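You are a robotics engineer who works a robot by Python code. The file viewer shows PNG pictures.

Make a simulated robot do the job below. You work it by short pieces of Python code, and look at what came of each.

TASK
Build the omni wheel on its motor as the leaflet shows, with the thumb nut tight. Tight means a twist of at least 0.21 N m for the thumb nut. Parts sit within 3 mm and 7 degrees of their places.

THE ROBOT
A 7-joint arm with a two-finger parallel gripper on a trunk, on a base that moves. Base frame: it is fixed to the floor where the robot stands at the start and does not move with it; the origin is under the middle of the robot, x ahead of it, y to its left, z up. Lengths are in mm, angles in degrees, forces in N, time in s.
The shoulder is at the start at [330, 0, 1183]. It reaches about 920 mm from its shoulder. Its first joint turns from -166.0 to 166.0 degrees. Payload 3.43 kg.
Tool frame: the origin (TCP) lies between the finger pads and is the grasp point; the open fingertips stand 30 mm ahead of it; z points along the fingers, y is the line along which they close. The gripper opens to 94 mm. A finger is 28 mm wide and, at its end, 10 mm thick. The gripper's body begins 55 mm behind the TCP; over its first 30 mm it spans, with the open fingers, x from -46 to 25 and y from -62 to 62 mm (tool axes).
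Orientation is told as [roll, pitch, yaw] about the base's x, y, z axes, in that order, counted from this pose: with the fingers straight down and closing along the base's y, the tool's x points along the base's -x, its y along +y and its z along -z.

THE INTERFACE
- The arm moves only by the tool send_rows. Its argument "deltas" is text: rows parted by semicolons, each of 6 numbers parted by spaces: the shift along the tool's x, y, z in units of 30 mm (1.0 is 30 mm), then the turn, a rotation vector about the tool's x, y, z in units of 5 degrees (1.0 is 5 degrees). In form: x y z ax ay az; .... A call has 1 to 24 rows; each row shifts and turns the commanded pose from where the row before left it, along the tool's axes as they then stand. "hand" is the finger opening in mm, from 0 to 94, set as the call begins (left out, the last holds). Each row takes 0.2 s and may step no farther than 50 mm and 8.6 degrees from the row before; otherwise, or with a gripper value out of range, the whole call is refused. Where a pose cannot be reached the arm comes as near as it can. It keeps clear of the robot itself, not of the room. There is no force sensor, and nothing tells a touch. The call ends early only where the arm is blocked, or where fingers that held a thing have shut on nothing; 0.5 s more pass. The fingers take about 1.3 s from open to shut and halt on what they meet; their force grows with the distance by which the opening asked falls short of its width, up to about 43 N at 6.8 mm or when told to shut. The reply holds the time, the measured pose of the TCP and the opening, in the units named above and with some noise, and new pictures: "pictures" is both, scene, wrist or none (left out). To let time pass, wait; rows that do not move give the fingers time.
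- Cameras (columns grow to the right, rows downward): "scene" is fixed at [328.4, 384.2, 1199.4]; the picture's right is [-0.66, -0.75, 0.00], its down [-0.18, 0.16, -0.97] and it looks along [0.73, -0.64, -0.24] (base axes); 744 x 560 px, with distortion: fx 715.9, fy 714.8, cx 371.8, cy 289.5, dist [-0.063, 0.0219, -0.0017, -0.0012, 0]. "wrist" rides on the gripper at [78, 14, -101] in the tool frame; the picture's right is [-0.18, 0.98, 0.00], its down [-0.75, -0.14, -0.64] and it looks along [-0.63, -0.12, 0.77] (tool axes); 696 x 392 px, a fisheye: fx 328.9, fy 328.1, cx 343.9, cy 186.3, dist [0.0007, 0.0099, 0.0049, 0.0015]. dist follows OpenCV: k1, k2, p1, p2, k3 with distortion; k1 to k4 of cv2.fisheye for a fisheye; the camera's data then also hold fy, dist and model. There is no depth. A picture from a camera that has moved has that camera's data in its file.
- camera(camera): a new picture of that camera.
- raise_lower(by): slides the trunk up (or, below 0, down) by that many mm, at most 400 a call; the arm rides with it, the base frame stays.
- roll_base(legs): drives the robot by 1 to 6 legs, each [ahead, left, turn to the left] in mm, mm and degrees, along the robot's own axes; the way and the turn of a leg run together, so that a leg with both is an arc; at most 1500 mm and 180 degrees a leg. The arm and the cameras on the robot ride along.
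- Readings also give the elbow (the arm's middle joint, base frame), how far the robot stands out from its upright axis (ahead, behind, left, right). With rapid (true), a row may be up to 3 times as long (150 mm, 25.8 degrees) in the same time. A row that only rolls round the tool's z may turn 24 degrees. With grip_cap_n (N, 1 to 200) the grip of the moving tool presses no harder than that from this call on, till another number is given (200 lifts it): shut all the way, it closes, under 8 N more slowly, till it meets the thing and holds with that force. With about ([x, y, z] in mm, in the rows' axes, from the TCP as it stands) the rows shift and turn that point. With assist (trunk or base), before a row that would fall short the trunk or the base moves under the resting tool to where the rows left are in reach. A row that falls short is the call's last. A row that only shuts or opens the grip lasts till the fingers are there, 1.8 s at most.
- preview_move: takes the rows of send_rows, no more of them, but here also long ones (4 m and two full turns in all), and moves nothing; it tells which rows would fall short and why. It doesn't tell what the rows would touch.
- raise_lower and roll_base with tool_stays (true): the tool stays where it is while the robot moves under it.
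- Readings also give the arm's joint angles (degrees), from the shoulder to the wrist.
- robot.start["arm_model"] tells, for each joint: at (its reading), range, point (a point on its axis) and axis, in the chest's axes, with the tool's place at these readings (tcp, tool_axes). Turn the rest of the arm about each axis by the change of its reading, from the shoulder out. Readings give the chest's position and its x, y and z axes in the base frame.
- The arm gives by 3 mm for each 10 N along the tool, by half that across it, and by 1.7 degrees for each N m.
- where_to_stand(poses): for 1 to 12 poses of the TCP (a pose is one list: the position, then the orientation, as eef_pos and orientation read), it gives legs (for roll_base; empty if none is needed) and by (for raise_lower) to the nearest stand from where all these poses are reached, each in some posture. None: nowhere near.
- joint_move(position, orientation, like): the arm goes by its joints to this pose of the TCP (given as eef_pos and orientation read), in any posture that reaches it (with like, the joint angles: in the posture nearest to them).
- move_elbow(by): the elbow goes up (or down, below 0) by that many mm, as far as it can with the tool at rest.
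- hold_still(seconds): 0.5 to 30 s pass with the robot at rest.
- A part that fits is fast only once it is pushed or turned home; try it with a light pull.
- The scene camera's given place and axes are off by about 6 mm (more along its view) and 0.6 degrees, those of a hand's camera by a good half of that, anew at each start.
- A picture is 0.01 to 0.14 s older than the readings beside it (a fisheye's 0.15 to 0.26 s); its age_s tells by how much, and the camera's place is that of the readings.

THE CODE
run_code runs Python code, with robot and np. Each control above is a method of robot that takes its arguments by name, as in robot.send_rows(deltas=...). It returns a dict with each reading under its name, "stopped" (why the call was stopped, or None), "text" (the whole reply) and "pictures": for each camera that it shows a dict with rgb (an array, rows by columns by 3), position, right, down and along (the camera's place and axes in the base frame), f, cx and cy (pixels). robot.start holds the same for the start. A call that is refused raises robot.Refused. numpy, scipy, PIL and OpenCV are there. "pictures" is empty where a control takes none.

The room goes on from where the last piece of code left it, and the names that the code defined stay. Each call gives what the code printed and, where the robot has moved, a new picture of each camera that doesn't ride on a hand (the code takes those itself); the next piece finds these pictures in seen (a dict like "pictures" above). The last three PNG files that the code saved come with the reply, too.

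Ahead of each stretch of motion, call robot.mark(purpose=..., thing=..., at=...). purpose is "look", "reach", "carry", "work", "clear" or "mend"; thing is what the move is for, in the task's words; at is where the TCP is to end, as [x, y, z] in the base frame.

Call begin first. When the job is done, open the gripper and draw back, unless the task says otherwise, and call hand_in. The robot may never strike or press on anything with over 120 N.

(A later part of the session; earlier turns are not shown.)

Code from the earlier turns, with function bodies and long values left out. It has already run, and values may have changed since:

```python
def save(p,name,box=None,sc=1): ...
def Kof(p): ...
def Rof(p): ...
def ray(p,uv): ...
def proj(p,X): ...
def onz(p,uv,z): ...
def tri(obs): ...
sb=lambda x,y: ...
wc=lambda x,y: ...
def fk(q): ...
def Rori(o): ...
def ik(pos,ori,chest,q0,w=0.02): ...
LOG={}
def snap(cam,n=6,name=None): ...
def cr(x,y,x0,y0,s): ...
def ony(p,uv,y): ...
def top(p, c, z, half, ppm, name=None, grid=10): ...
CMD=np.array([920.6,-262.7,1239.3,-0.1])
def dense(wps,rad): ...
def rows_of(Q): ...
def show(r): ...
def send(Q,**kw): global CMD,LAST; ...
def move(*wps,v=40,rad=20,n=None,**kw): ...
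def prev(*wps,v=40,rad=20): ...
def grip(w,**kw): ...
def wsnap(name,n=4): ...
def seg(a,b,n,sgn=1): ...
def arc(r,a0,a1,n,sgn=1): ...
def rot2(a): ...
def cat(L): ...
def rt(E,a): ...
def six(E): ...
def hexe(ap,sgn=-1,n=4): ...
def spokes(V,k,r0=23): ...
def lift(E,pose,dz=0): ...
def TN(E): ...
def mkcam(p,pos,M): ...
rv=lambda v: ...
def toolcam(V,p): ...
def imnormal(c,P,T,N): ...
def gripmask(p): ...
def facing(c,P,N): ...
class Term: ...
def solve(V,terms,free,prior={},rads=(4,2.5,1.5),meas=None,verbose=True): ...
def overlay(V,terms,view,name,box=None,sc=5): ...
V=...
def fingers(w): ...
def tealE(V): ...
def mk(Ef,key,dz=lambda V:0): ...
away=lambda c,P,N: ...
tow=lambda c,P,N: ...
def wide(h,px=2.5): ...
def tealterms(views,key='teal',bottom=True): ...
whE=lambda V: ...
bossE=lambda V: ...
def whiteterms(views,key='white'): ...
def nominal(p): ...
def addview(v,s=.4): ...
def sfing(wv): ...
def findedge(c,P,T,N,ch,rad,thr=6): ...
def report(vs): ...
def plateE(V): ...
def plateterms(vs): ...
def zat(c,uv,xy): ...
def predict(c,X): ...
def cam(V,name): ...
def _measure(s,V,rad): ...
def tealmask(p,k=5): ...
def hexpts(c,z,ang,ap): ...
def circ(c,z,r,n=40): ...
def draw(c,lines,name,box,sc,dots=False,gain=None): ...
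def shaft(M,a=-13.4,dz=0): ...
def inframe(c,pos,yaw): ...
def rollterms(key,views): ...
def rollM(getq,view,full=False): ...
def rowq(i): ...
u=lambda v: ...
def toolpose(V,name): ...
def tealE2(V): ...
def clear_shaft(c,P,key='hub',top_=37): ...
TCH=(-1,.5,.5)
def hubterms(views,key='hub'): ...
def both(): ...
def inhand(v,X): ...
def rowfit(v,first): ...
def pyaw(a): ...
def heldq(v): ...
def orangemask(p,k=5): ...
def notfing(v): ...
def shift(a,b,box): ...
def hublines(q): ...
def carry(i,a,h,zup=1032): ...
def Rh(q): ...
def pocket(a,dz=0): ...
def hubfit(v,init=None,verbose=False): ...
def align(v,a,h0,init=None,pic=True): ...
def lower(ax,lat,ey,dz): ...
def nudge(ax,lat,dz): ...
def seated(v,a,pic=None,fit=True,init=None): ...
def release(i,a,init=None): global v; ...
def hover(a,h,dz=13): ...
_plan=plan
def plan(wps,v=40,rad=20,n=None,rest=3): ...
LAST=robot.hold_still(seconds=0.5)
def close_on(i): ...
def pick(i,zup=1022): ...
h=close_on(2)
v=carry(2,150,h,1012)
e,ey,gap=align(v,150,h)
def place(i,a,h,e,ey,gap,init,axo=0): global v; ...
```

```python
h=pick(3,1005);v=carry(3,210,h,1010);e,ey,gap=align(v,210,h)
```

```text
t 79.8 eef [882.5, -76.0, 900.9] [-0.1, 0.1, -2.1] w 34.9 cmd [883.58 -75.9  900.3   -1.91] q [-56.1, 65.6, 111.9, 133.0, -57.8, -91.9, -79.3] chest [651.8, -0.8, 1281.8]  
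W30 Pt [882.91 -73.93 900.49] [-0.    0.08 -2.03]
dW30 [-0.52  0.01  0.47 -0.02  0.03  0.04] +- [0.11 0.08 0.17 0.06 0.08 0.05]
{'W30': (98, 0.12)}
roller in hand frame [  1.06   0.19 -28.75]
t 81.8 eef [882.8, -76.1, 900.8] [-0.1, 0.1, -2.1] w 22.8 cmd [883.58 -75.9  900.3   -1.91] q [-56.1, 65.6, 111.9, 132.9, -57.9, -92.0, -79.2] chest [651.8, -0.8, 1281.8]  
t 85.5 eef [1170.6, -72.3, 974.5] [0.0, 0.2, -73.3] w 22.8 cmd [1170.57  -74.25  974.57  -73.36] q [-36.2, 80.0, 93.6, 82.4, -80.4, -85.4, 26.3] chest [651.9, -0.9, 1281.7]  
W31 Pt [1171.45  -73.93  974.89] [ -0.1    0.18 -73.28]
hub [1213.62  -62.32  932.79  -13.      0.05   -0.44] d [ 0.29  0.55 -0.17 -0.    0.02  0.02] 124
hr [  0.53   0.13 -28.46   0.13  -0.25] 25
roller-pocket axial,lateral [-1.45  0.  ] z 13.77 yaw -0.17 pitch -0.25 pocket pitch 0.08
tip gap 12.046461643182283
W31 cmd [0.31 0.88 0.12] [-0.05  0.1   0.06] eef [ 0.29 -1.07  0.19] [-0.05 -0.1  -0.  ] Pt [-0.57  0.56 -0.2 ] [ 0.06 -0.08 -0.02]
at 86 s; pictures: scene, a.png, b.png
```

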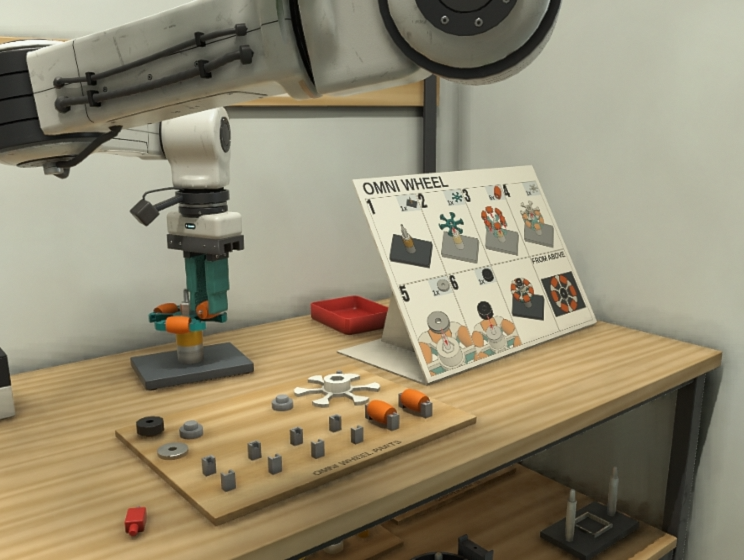

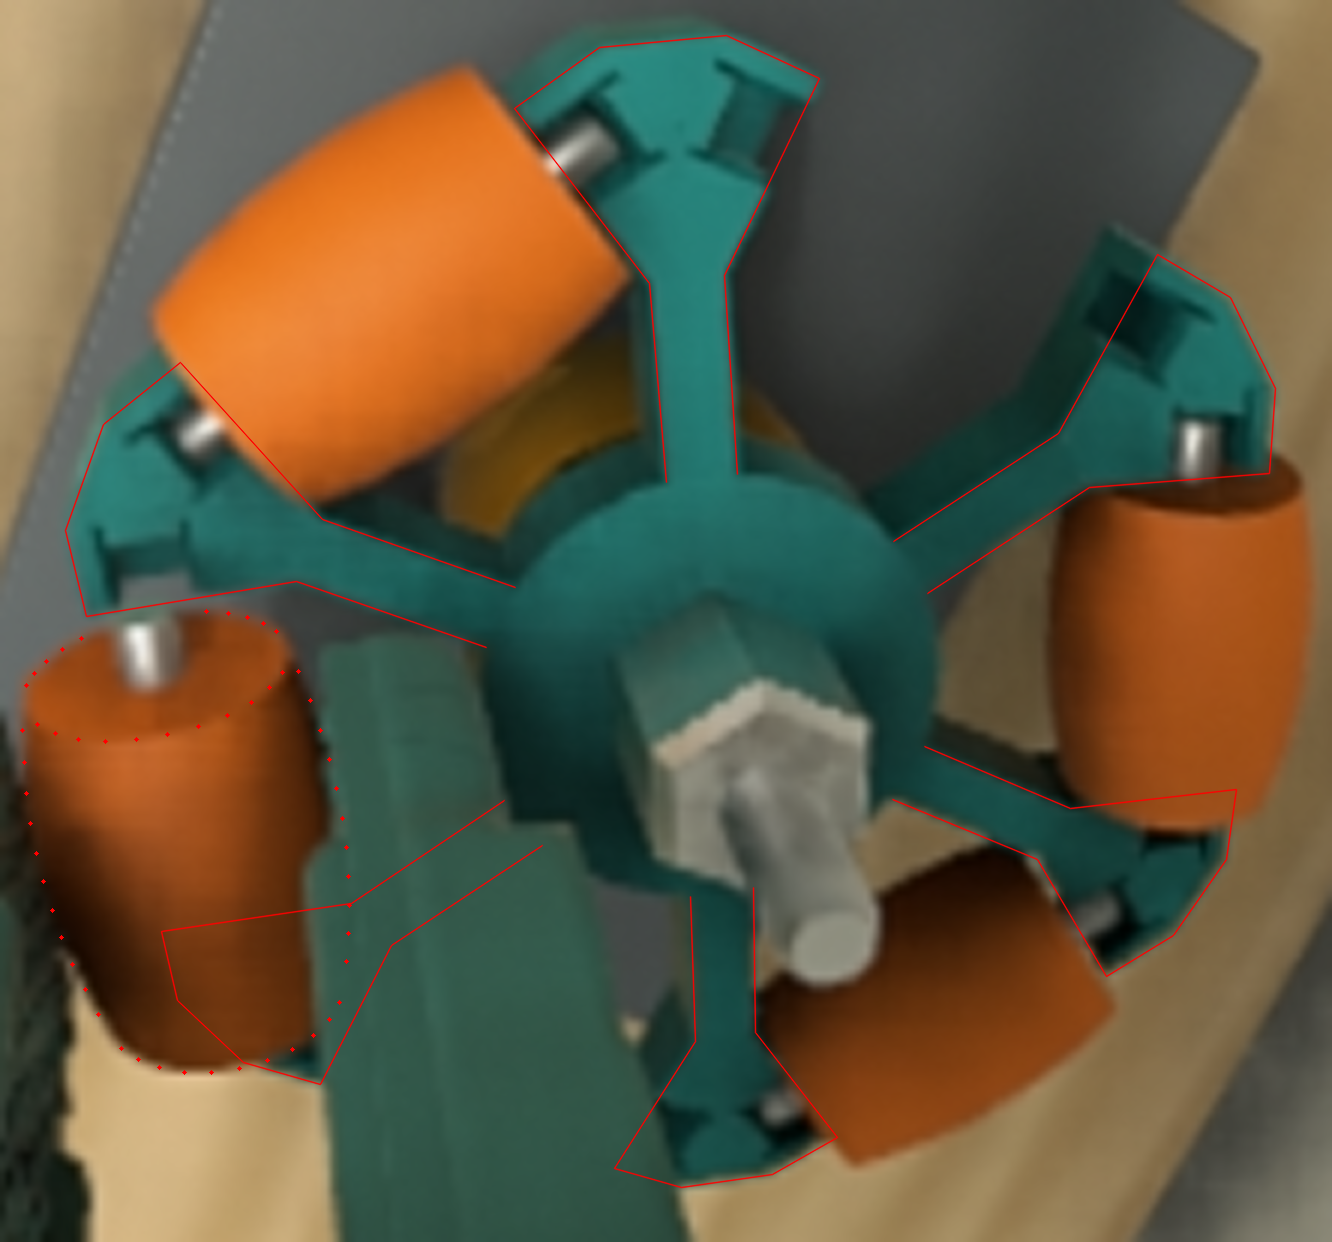

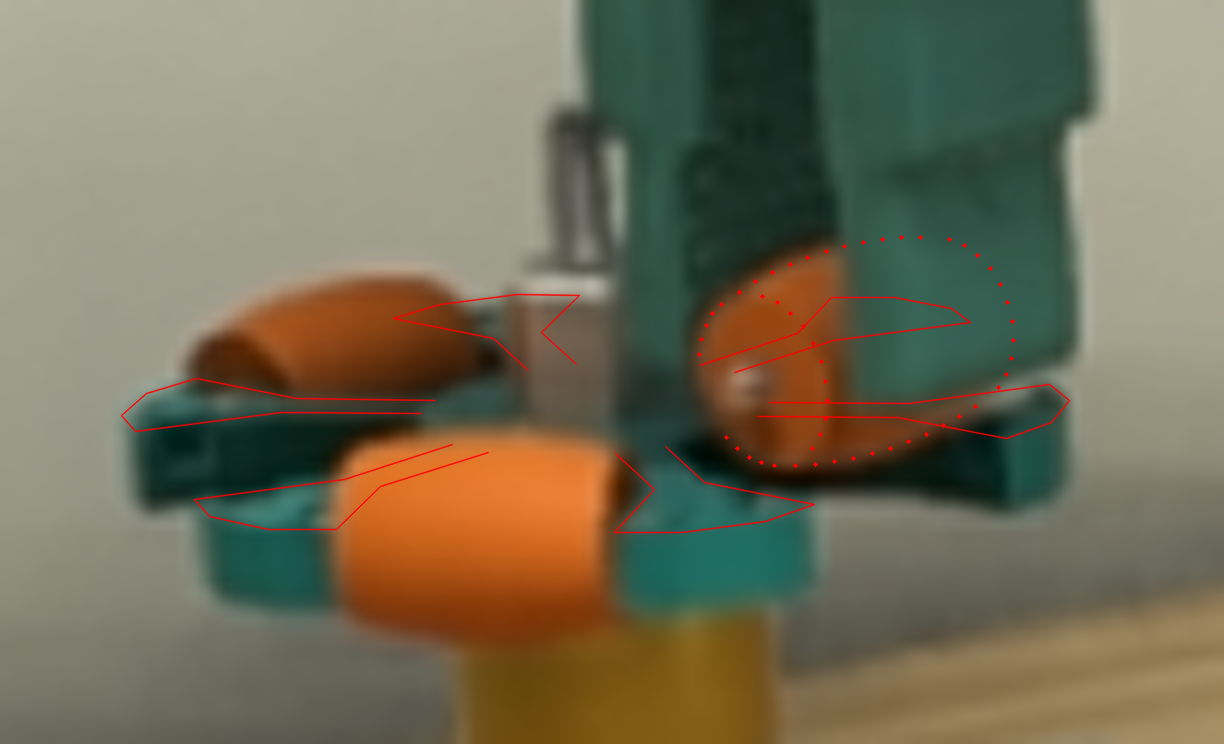

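```python
def tealE3(V):
    pw=V['tpw'];ex=[rt(seg([49.8,pw+1],[49.8,pw+6],3),30),rt(seg([49.8,-pw-6],[49.8,-pw-1],3),30)]
    return cat([tealE2(V),six(cat(ex))])
studM=mk(lambda V:arc(V['str'],0,340,18),'stud');V['stud']=np.array([1213.8,-62.3,969.8]);V['str']=3.2
def hubterms(views,key='hub'):
    a=mk(tealE3,key);b=mk(tealE3,key,lambda V:-V['tth']);L=[]
    for v in views:
        ch=None if v[0]=='W' else TCH
        L+=[Term(v,a,ch,lambda c,P,N:away(c,P,N)&clear_shaft(c,P,key),thr=4),Term(v,b,ch,lambda c,P,N:wide(10)(c,P,N)&clear_shaft(c,P,key),w=.7,thr=4),Term(v,a,(0,.5,.5),lambda c,P,N:wide(9)(c,P,N)&clear_shaft(c,P,key),thr=3)]
    return L
# stud top from earlier views
Tst=[Term(k,studM,(.33,.33,.33),thr=6,mask=False) for k in('W17','W18','W21','W22','W24','W27','W31')]
solve(V,Tst,['stud','str'],rads=(2.5,1.5,1.2))
e,ey,gap=align(v,210,h)
```

```text
stud [1213.78  -62.3   969.42] +- [0.04 0.04 0.05]
str 2.94 +- 0.03
{'W17': (15, 0.29), 'W18': (15, 0.45), 'W21': (18, 0.19), 'W22': (18, 0.2), 'W24': (18, 0.37), 'W27': (17, 0.28), 'W31': (16, 0.18)}
hub [1213.61  -62.35  932.78  -13.13    0.15   -0.1 ] d [ 0.26  0.55 -0.07 -0.    0.02  0.02] 168
hr [  0.53   0.13 -28.46   0.13  -0.25] 25
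roller-pocket axial,lateral [-1.38  0.  ] z 13.66 yaw -0.04 pitch -0.25 pocket pitch -0.11
tip gap 12.0438496161687
W31 cmd [0.29 0.88 0.22] [-0.04  0.1   0.06] eef [ 0.26 -1.07  0.29] [-0.04 -0.1  -0.  ] Pt [-0.6   0.56 -0.1 ] [ 0.06 -0.08 -0.02]
at 86 s; pictures: a.png, b.png
```

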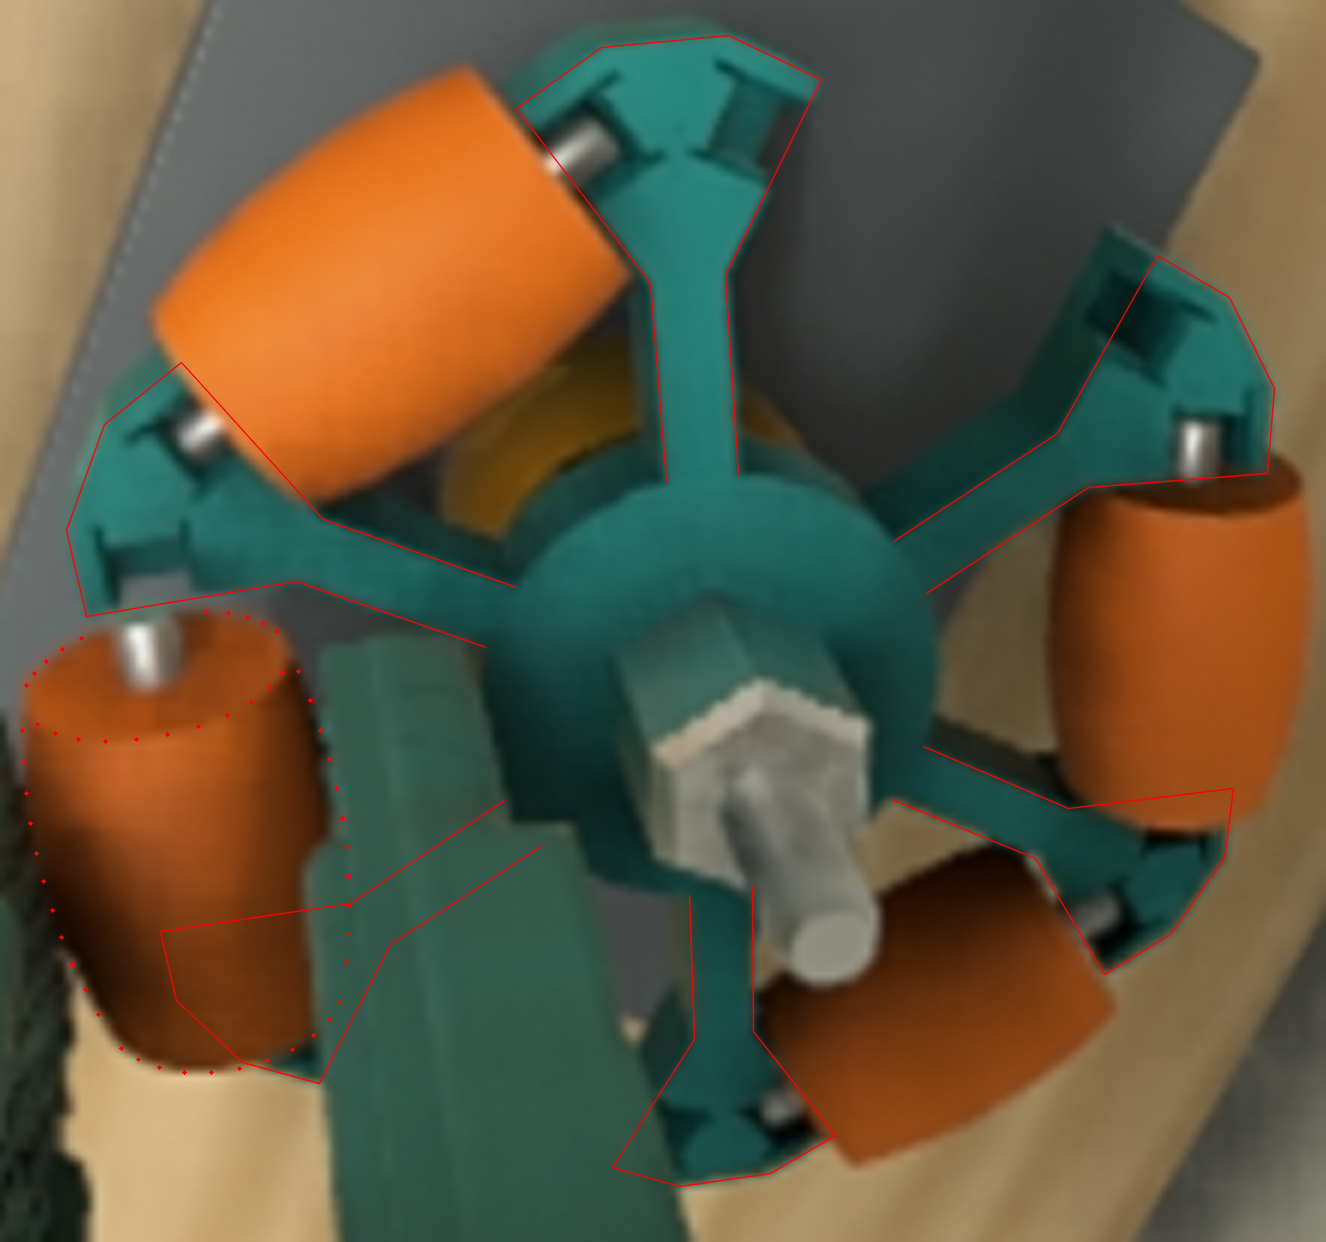

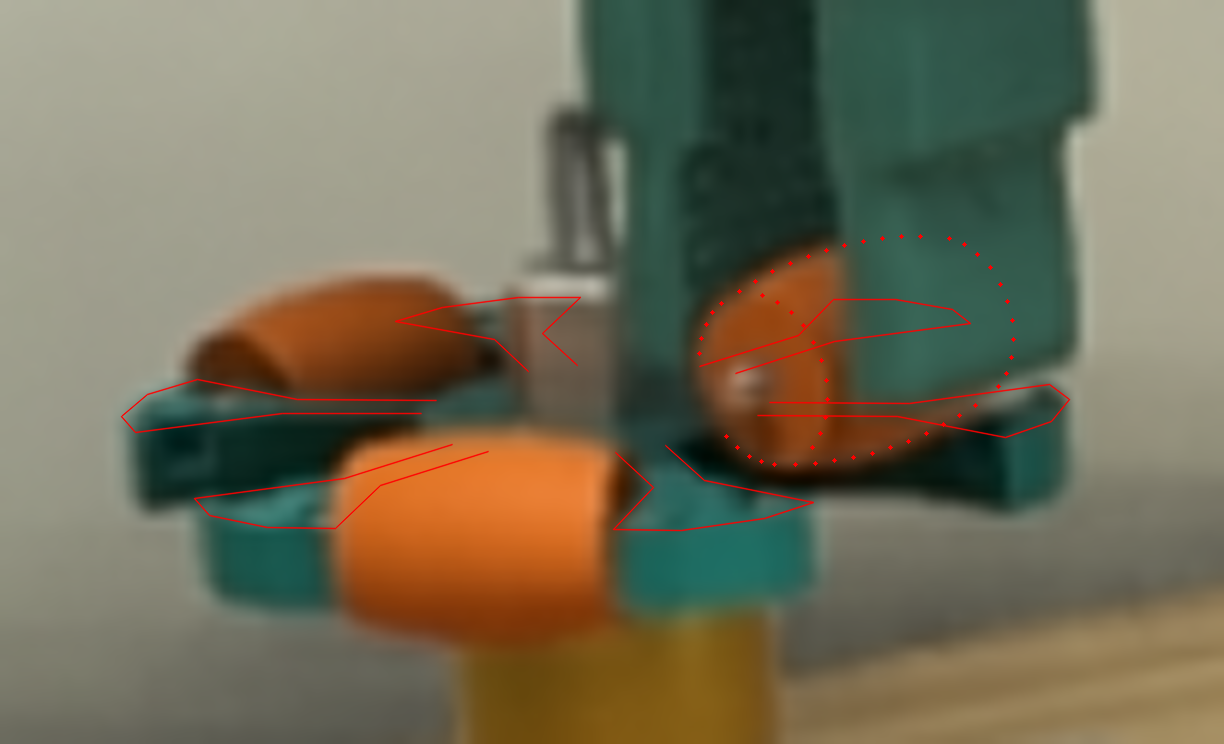

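```python
place(3,210,h,e,ey,gap,[(0,0)],.15)
```

```text
t 88.0 eef [1171.1, -74.3, 963.3] [-0.1, 0.2, -73.3] w 22.8 cmd [1170.93  -75.43  963.13  -73.33] q [-36.0, 79.0, 94.0, 81.8, -79.6, -84.7, 26.6] chest [651.9, -0.9, 1281.7]  
W32 Pt [1171.38  -73.9   963.33] [  0.     0.05 -73.37]
hub [1213.87  -62.33  932.8   -13.15   -0.01   -0.09] d [ 0.1   0.39  0.07 -0.01  0.01  0.03] 162
hr [  0.75   0.03 -28.75   0.34   0.04] 23
roller-pocket axial,lateral [ 0.06 -0.59] z 2.03 yaw 0.18 pitch 0.04 pocket pitch 0.04
tip gap 0.7355493106957738
W32 cmd [0.07 0.8  0.38] [-0.04  0.06  0.03] eef [-0.11 -0.33  0.21] [ 0.06 -0.14 -0.  ] Pt [-0.38 -0.73  0.18] [-0.04  0.01  0.06]
t 89.0 eef [1171.0, -74.4, 963.4] [-0.2, 0.2, -73.3] w 34.5 cmd [1170.93  -75.43  963.13  -73.33] q [-36.0, 78.9, 94.0, 81.8, -79.6, -84.7, 26.6] chest [651.8, -0.9, 1281.7]  
W33 Pt [1171.33  -74.06  963.47] [ -0.01   0.02 -73.4 ]
hub [1214.03  -62.25  932.59  -12.7     0.08   -0.07] d [ 0.19  0.33 -0.14 -0.   -0.01  0.01] 165
seated 210 [-0.49  0.3 ] z -2.26 yaw -0.51 pitch -0.67 42
at 89 s; pictures: scene, a.png, b.png
```

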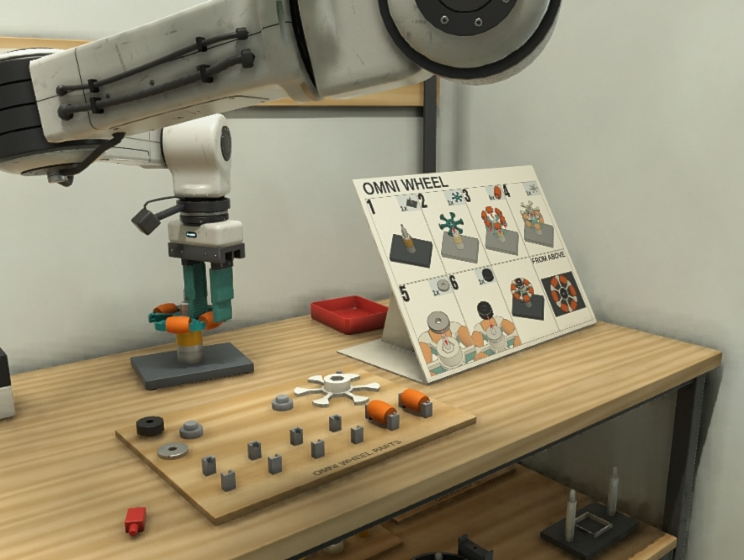

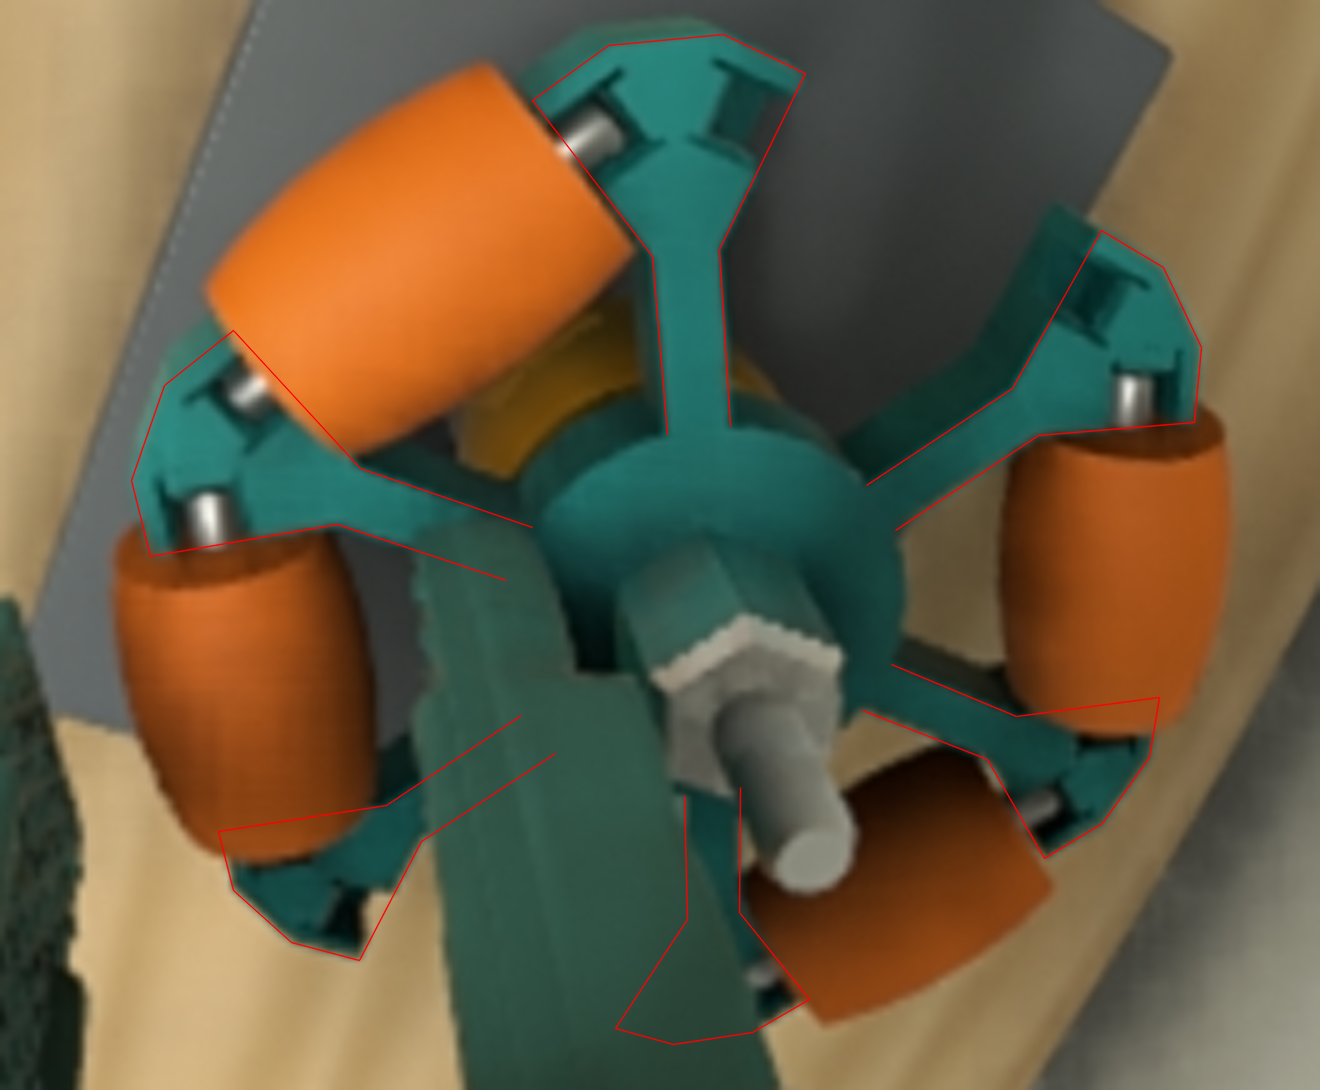

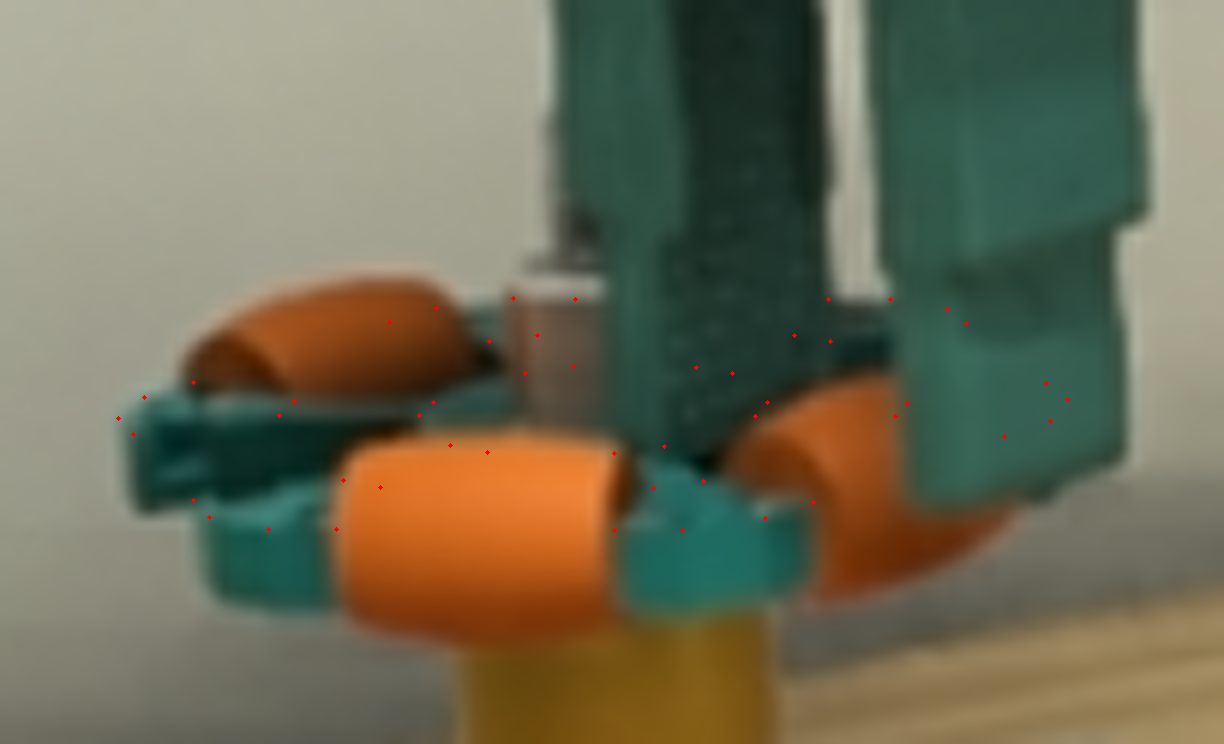

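```python
h=pick(4,1005);v=carry(4,90,h,1026);e,ey,gap=align(v,90,h)
```

```text
t 92.7 eef [882.9, -126.6, 901.1] [0.2, 0.2, -1.9] w 34.6 cmd [ 881.84 -127.92  900.3    -1.91] q [-44.5, 63.6, 108.9, 130.1, -58.2, -93.9, -87.2] chest [651.8, -0.9, 1281.3]  
W34 Pt [ 880.77 -126.17  900.09] [ 0.31  0.17 -2.02]
dW34 [-0.45  0.34  0.24 -0.01  0.02  0.02] +- [0.13 0.09 0.2  0.07 0.08 0.07]
{'W34': (60, 0.26)}
roller in hand frame [  0.68  -0.48 -28.49]
t 94.7 eef [882.7, -126.6, 901.2] [0.1, 0.3, -1.9] w 22.7 cmd [ 881.84 -127.92  900.3    -1.91] q [-44.5, 63.6, 108.9, 130.1, -58.3, -93.9, -87.1] chest [651.8, -0.9, 1281.4]  
t 98.8 eef [1223.4, -20.0, 974.5] [-0.1, 0.2, -12.5] w 22.7 cmd [1222.62  -19.77  974.15  -12.7 ] q [-36.6, 77.1, 87.3, 70.0, -77.1, -88.2, -20.8] chest [651.9, -0.8, 1281.0]  
W35 Pt [1222.87  -18.3   973.21] [  0.05   0.21 -12.5 ]
hub [1213.98  -62.47  932.78  -12.8     0.07   -0.12] d [ 0.02 -0.16 -0.27 -0.    0.    0.04] 194
hr [  1.44   0.22 -28.39  -0.1    0.03] 26
roller-pocket axial,lateral [ 0.43 -0.24] z 12.76 yaw 0.14 pitch 0.03 pocket pitch 0.1
tip gap 11.153512623286588
W35 cmd [ 0.07 -0.03 -0.14] [-0.02  0.1   0.14] eef [-0.71  0.2  -0.49] [ 0.08 -0.1  -0.06] Pt [-0.18 -1.5   0.8 ] [-0.06 -0.1  -0.06]
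at 99 s; pictures: scene, a.png, b.png
```

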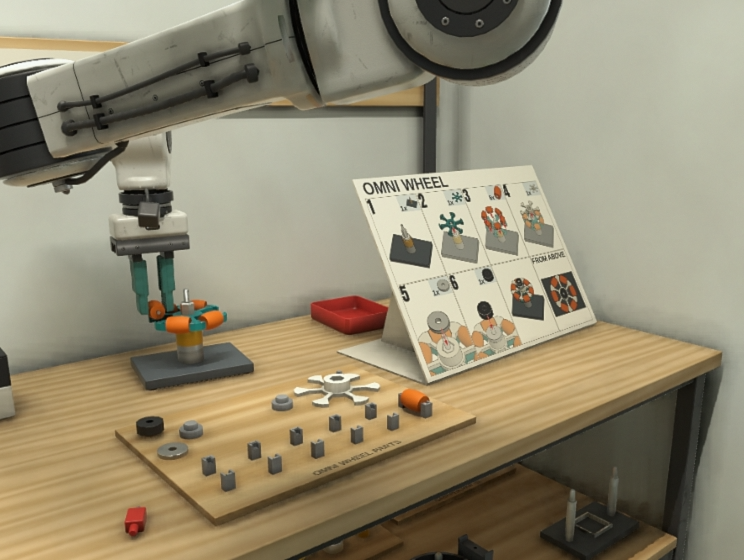

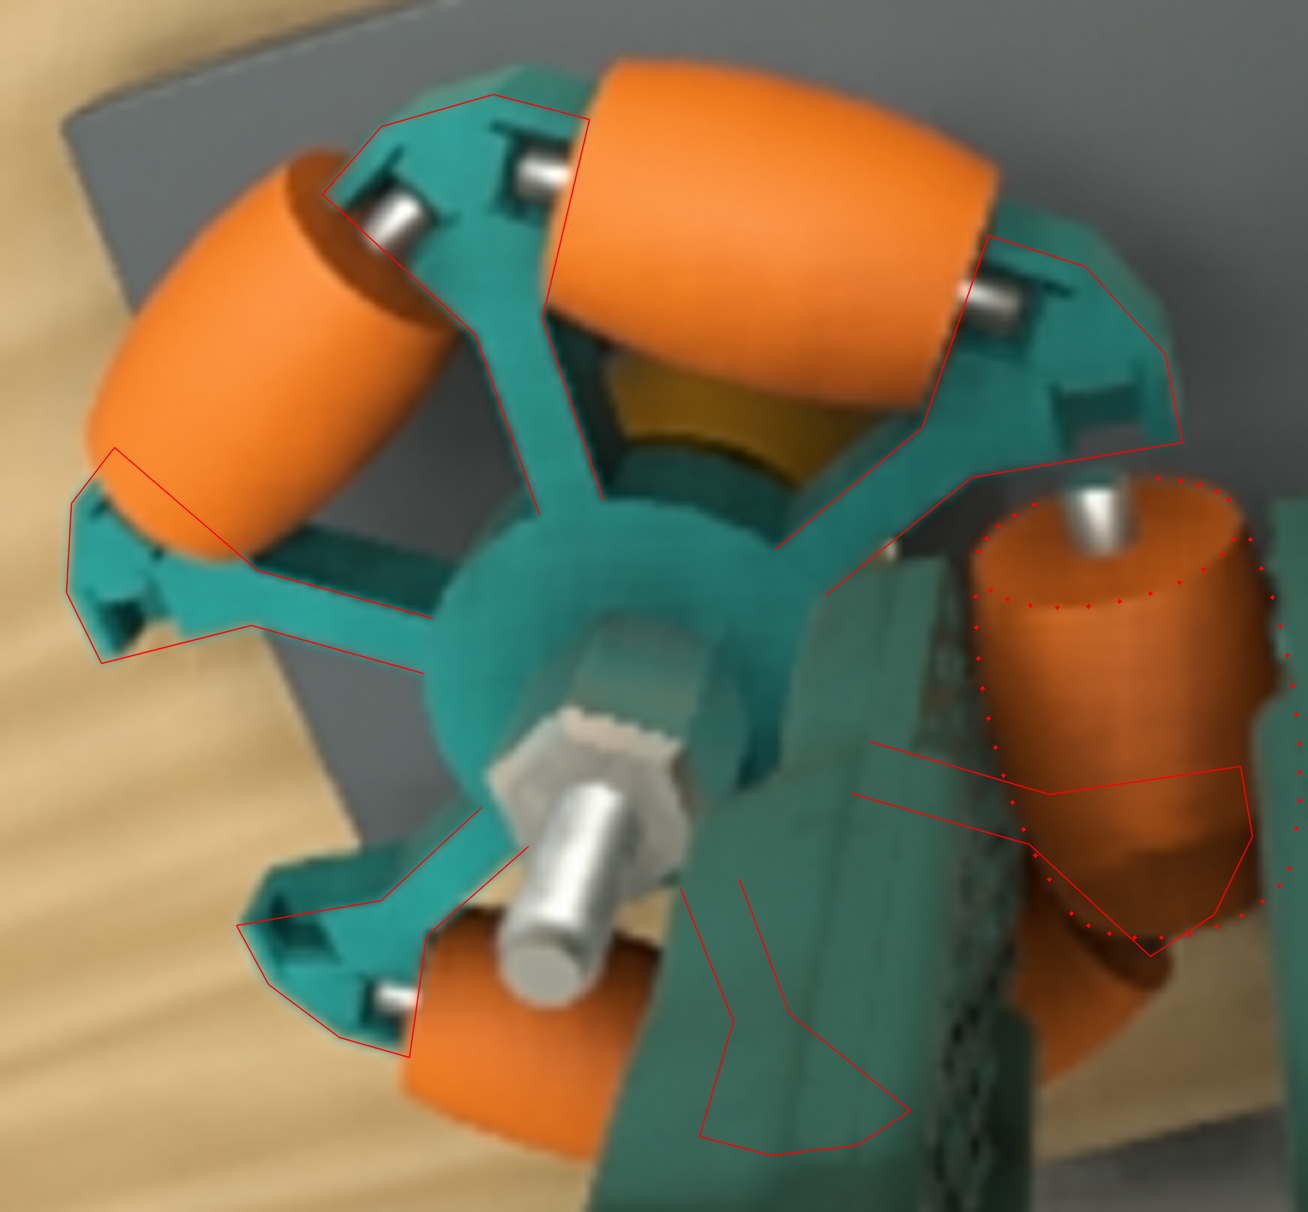

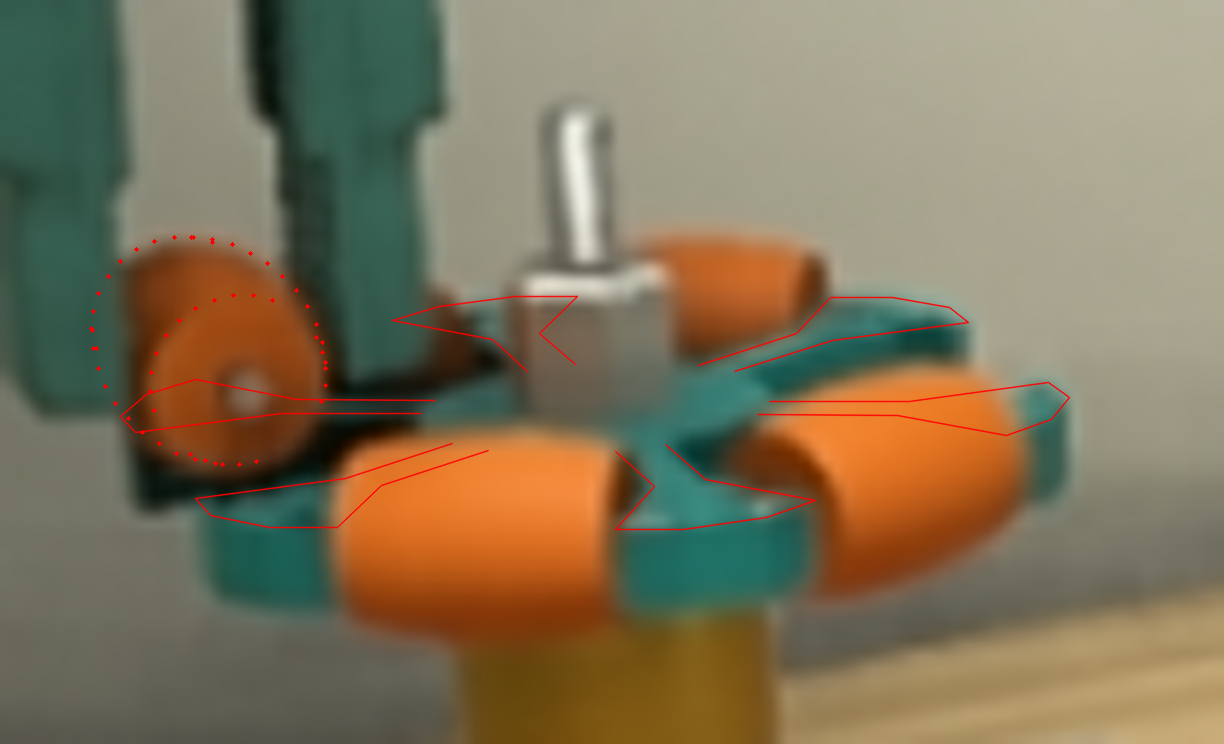

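```python
place(4,90,h,e,ey,gap,[(0,0)],.1)
```

```text
t 100.9 eef [1223.2, -18.7, 964.0] [-0.2, 0.2, -13.0] w 22.7 cmd [1222.14  -19.49  963.6   -12.84] q [-36.7, 76.2, 87.6, 69.6, -76.4, -87.5, -20.1] chest [651.9, -0.8, 1281.0]  
W36 Pt [1221.61  -17.12  964.33] [ -0.15   0.23 -12.97]
hub [1213.95  -62.41  932.72  -12.95    0.07   -0.04] d [-0.25  0.04 -0.45  0.   -0.01  0.02] 191
hr [  1.37   0.17 -28.4   -0.35  -0.21] 22
roller-pocket axial,lateral [-0.74  0.27] z 2.43 yaw -0.28 pitch -0.21 pocket pitch 0.03
tip gap 0.8518066965114031
W36 cmd [-0.3   0.55  0.02] [-0.08  0.1  -0.05] eef [-1.36 -0.24 -0.38] [ 0.12 -0.1   0.11] Pt [ 0.24 -1.81 -0.72] [ 0.06 -0.13  0.08]
t 101.9 eef [1223.4, -18.3, 964.1] [-0.2, 0.2, -13.0] w 34.6 cmd [1222.14  -19.49  963.6   -12.84] q [-36.7, 76.2, 87.6, 69.6, -76.4, -87.5, -20.0] chest [651.9, -0.8, 1281.0]  
W37 Pt [1221.84  -16.75  964.36] [ -0.17   0.21 -12.96]
hub [1213.91  -62.36  932.71  -13.53    0.06   -0.04] d [-0.03  0.21 -0.41  0.01 -0.01  0.01] 187
seated 90 [0.05 0.03] z -3.94 yaw -0.06 pitch 0.71 44
at 102 s; pictures: scene, a.png, b.png
```

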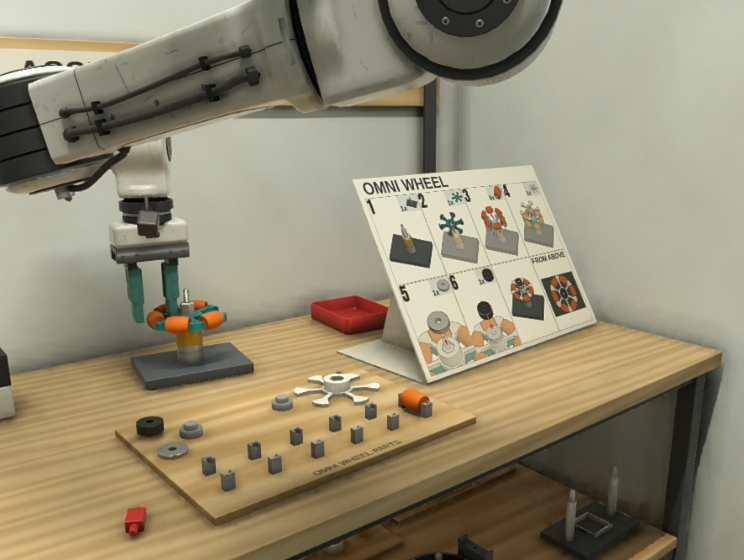

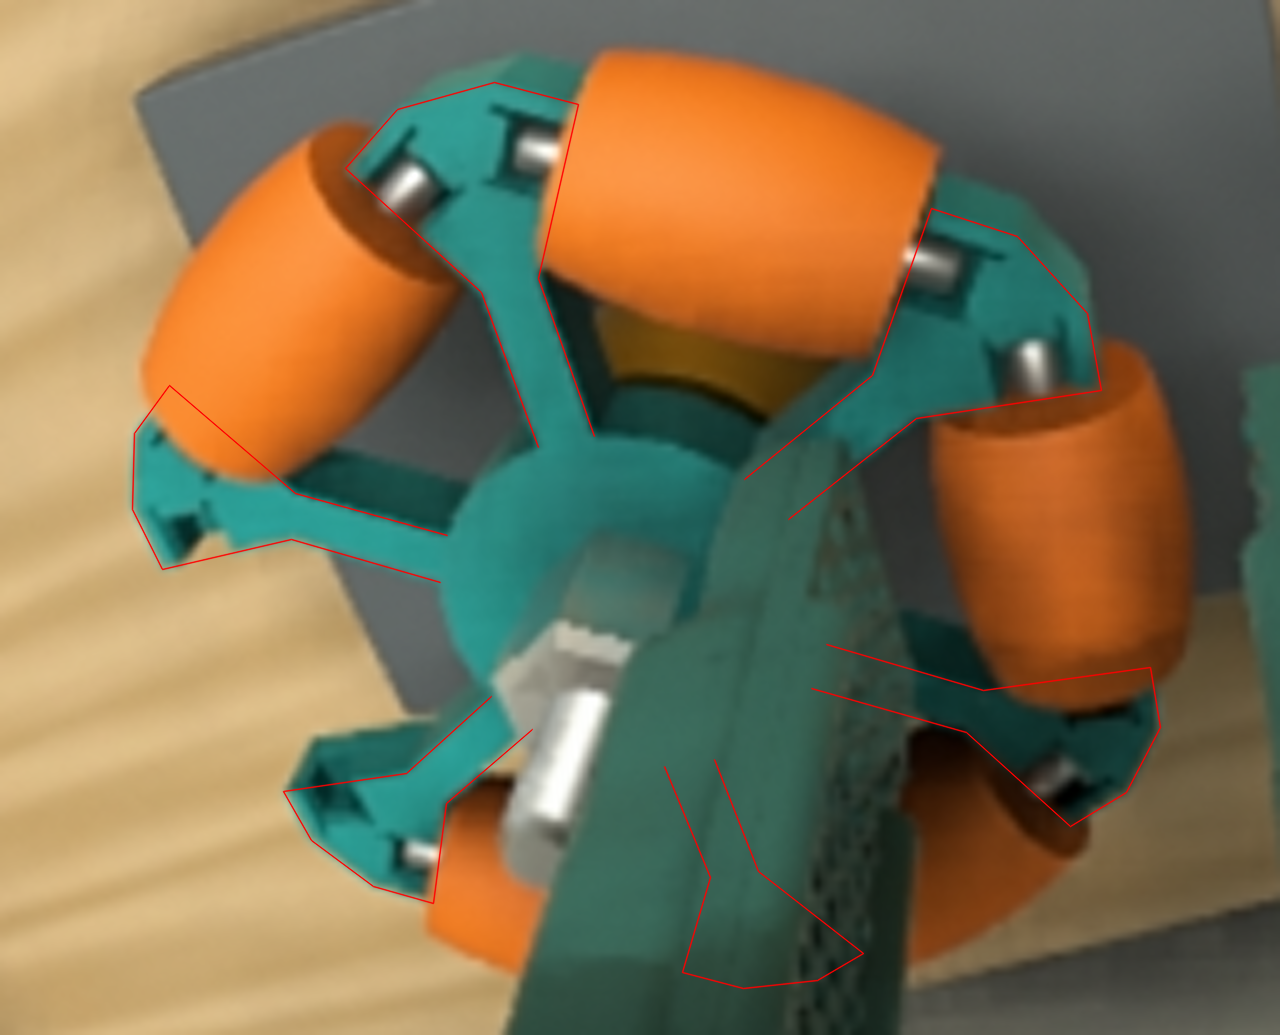

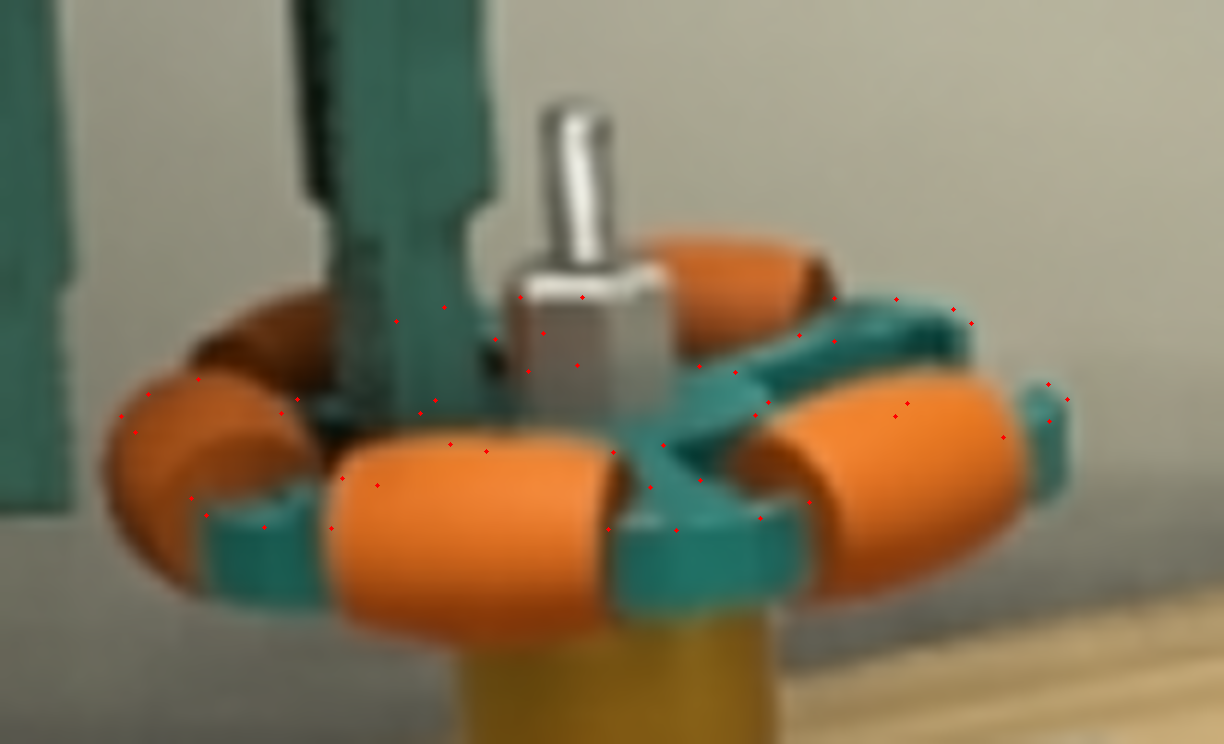

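```python
h=pick(5,1026);v=carry(5,270,h,1015);e,ey,gap=align(v,270,h)
```

```text
t 106.0 eef [880.8, -178.7, 902.2] [0.2, 0.2, -1.8] w 34.7 cmd [ 880.1  -179.95  900.3    -1.91] q [-33.0, 62.7, 105.6, 125.6, -59.3, -94.4, -93.5] chest [651.9, -0.9, 1281.7]  
W38 Pt [ 879.73 -177.32  900.34] [ 0.28  0.22 -1.87]
dW38 [-0.5   0.13  0.09  0.    0.01  0.01] +- [0.24 0.1  0.38 0.08 0.08 0.08]
{'W38': (31, 0.27)}
roller in hand frame [  0.67  -0.43 -28.6 ]
t 108.8 eef [880.2, -178.9, 902.1] [0.0, 0.0, -1.9] w 22.6 cmd [ 880.1  -179.95  900.3    -1.91] q [-33.0, 62.6, 105.5, 125.7, -59.2, -94.4, -93.5] chest [651.9, -0.9, 1281.7]  
t 112.7 eef [1203.6, -105.0, 975.8] [0.0, 0.2, -13.4] w 22.6 cmd [1202.55 -105.58  974.26  -13.53] q [-29.2, 76.3, 86.6, 73.1, -76.0, -89.4, -30.3] chest [651.9, -0.9, 1281.0]  
W39 Pt [1202.63 -104.93  974.8 ] [ -0.01   0.22 -13.4 ]
hub [1213.97  -62.26  932.72  -13.67    0.06   -0.05] d [-0.38  0.19 -0.09  0.01  0.    0.02] 168
hr [  0.22   0.12 -28.1   -0.27  -0.16] 25
roller-pocket axial,lateral [-1.07 -0.44] z 14.06 yaw -0.05 pitch -0.16 pocket pitch 0.03
tip gap 12.123582052590791
W39 cmd [-0.31  0.31  0.56] [0.   0.11 0.08] eef [-1.36 -0.27 -0.98] [ 0.   -0.09 -0.04] Pt [-0.39 -0.34  0.02] [ 0.02 -0.11 -0.04]
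at 113 s; pictures: scene, a.png, b.png
```

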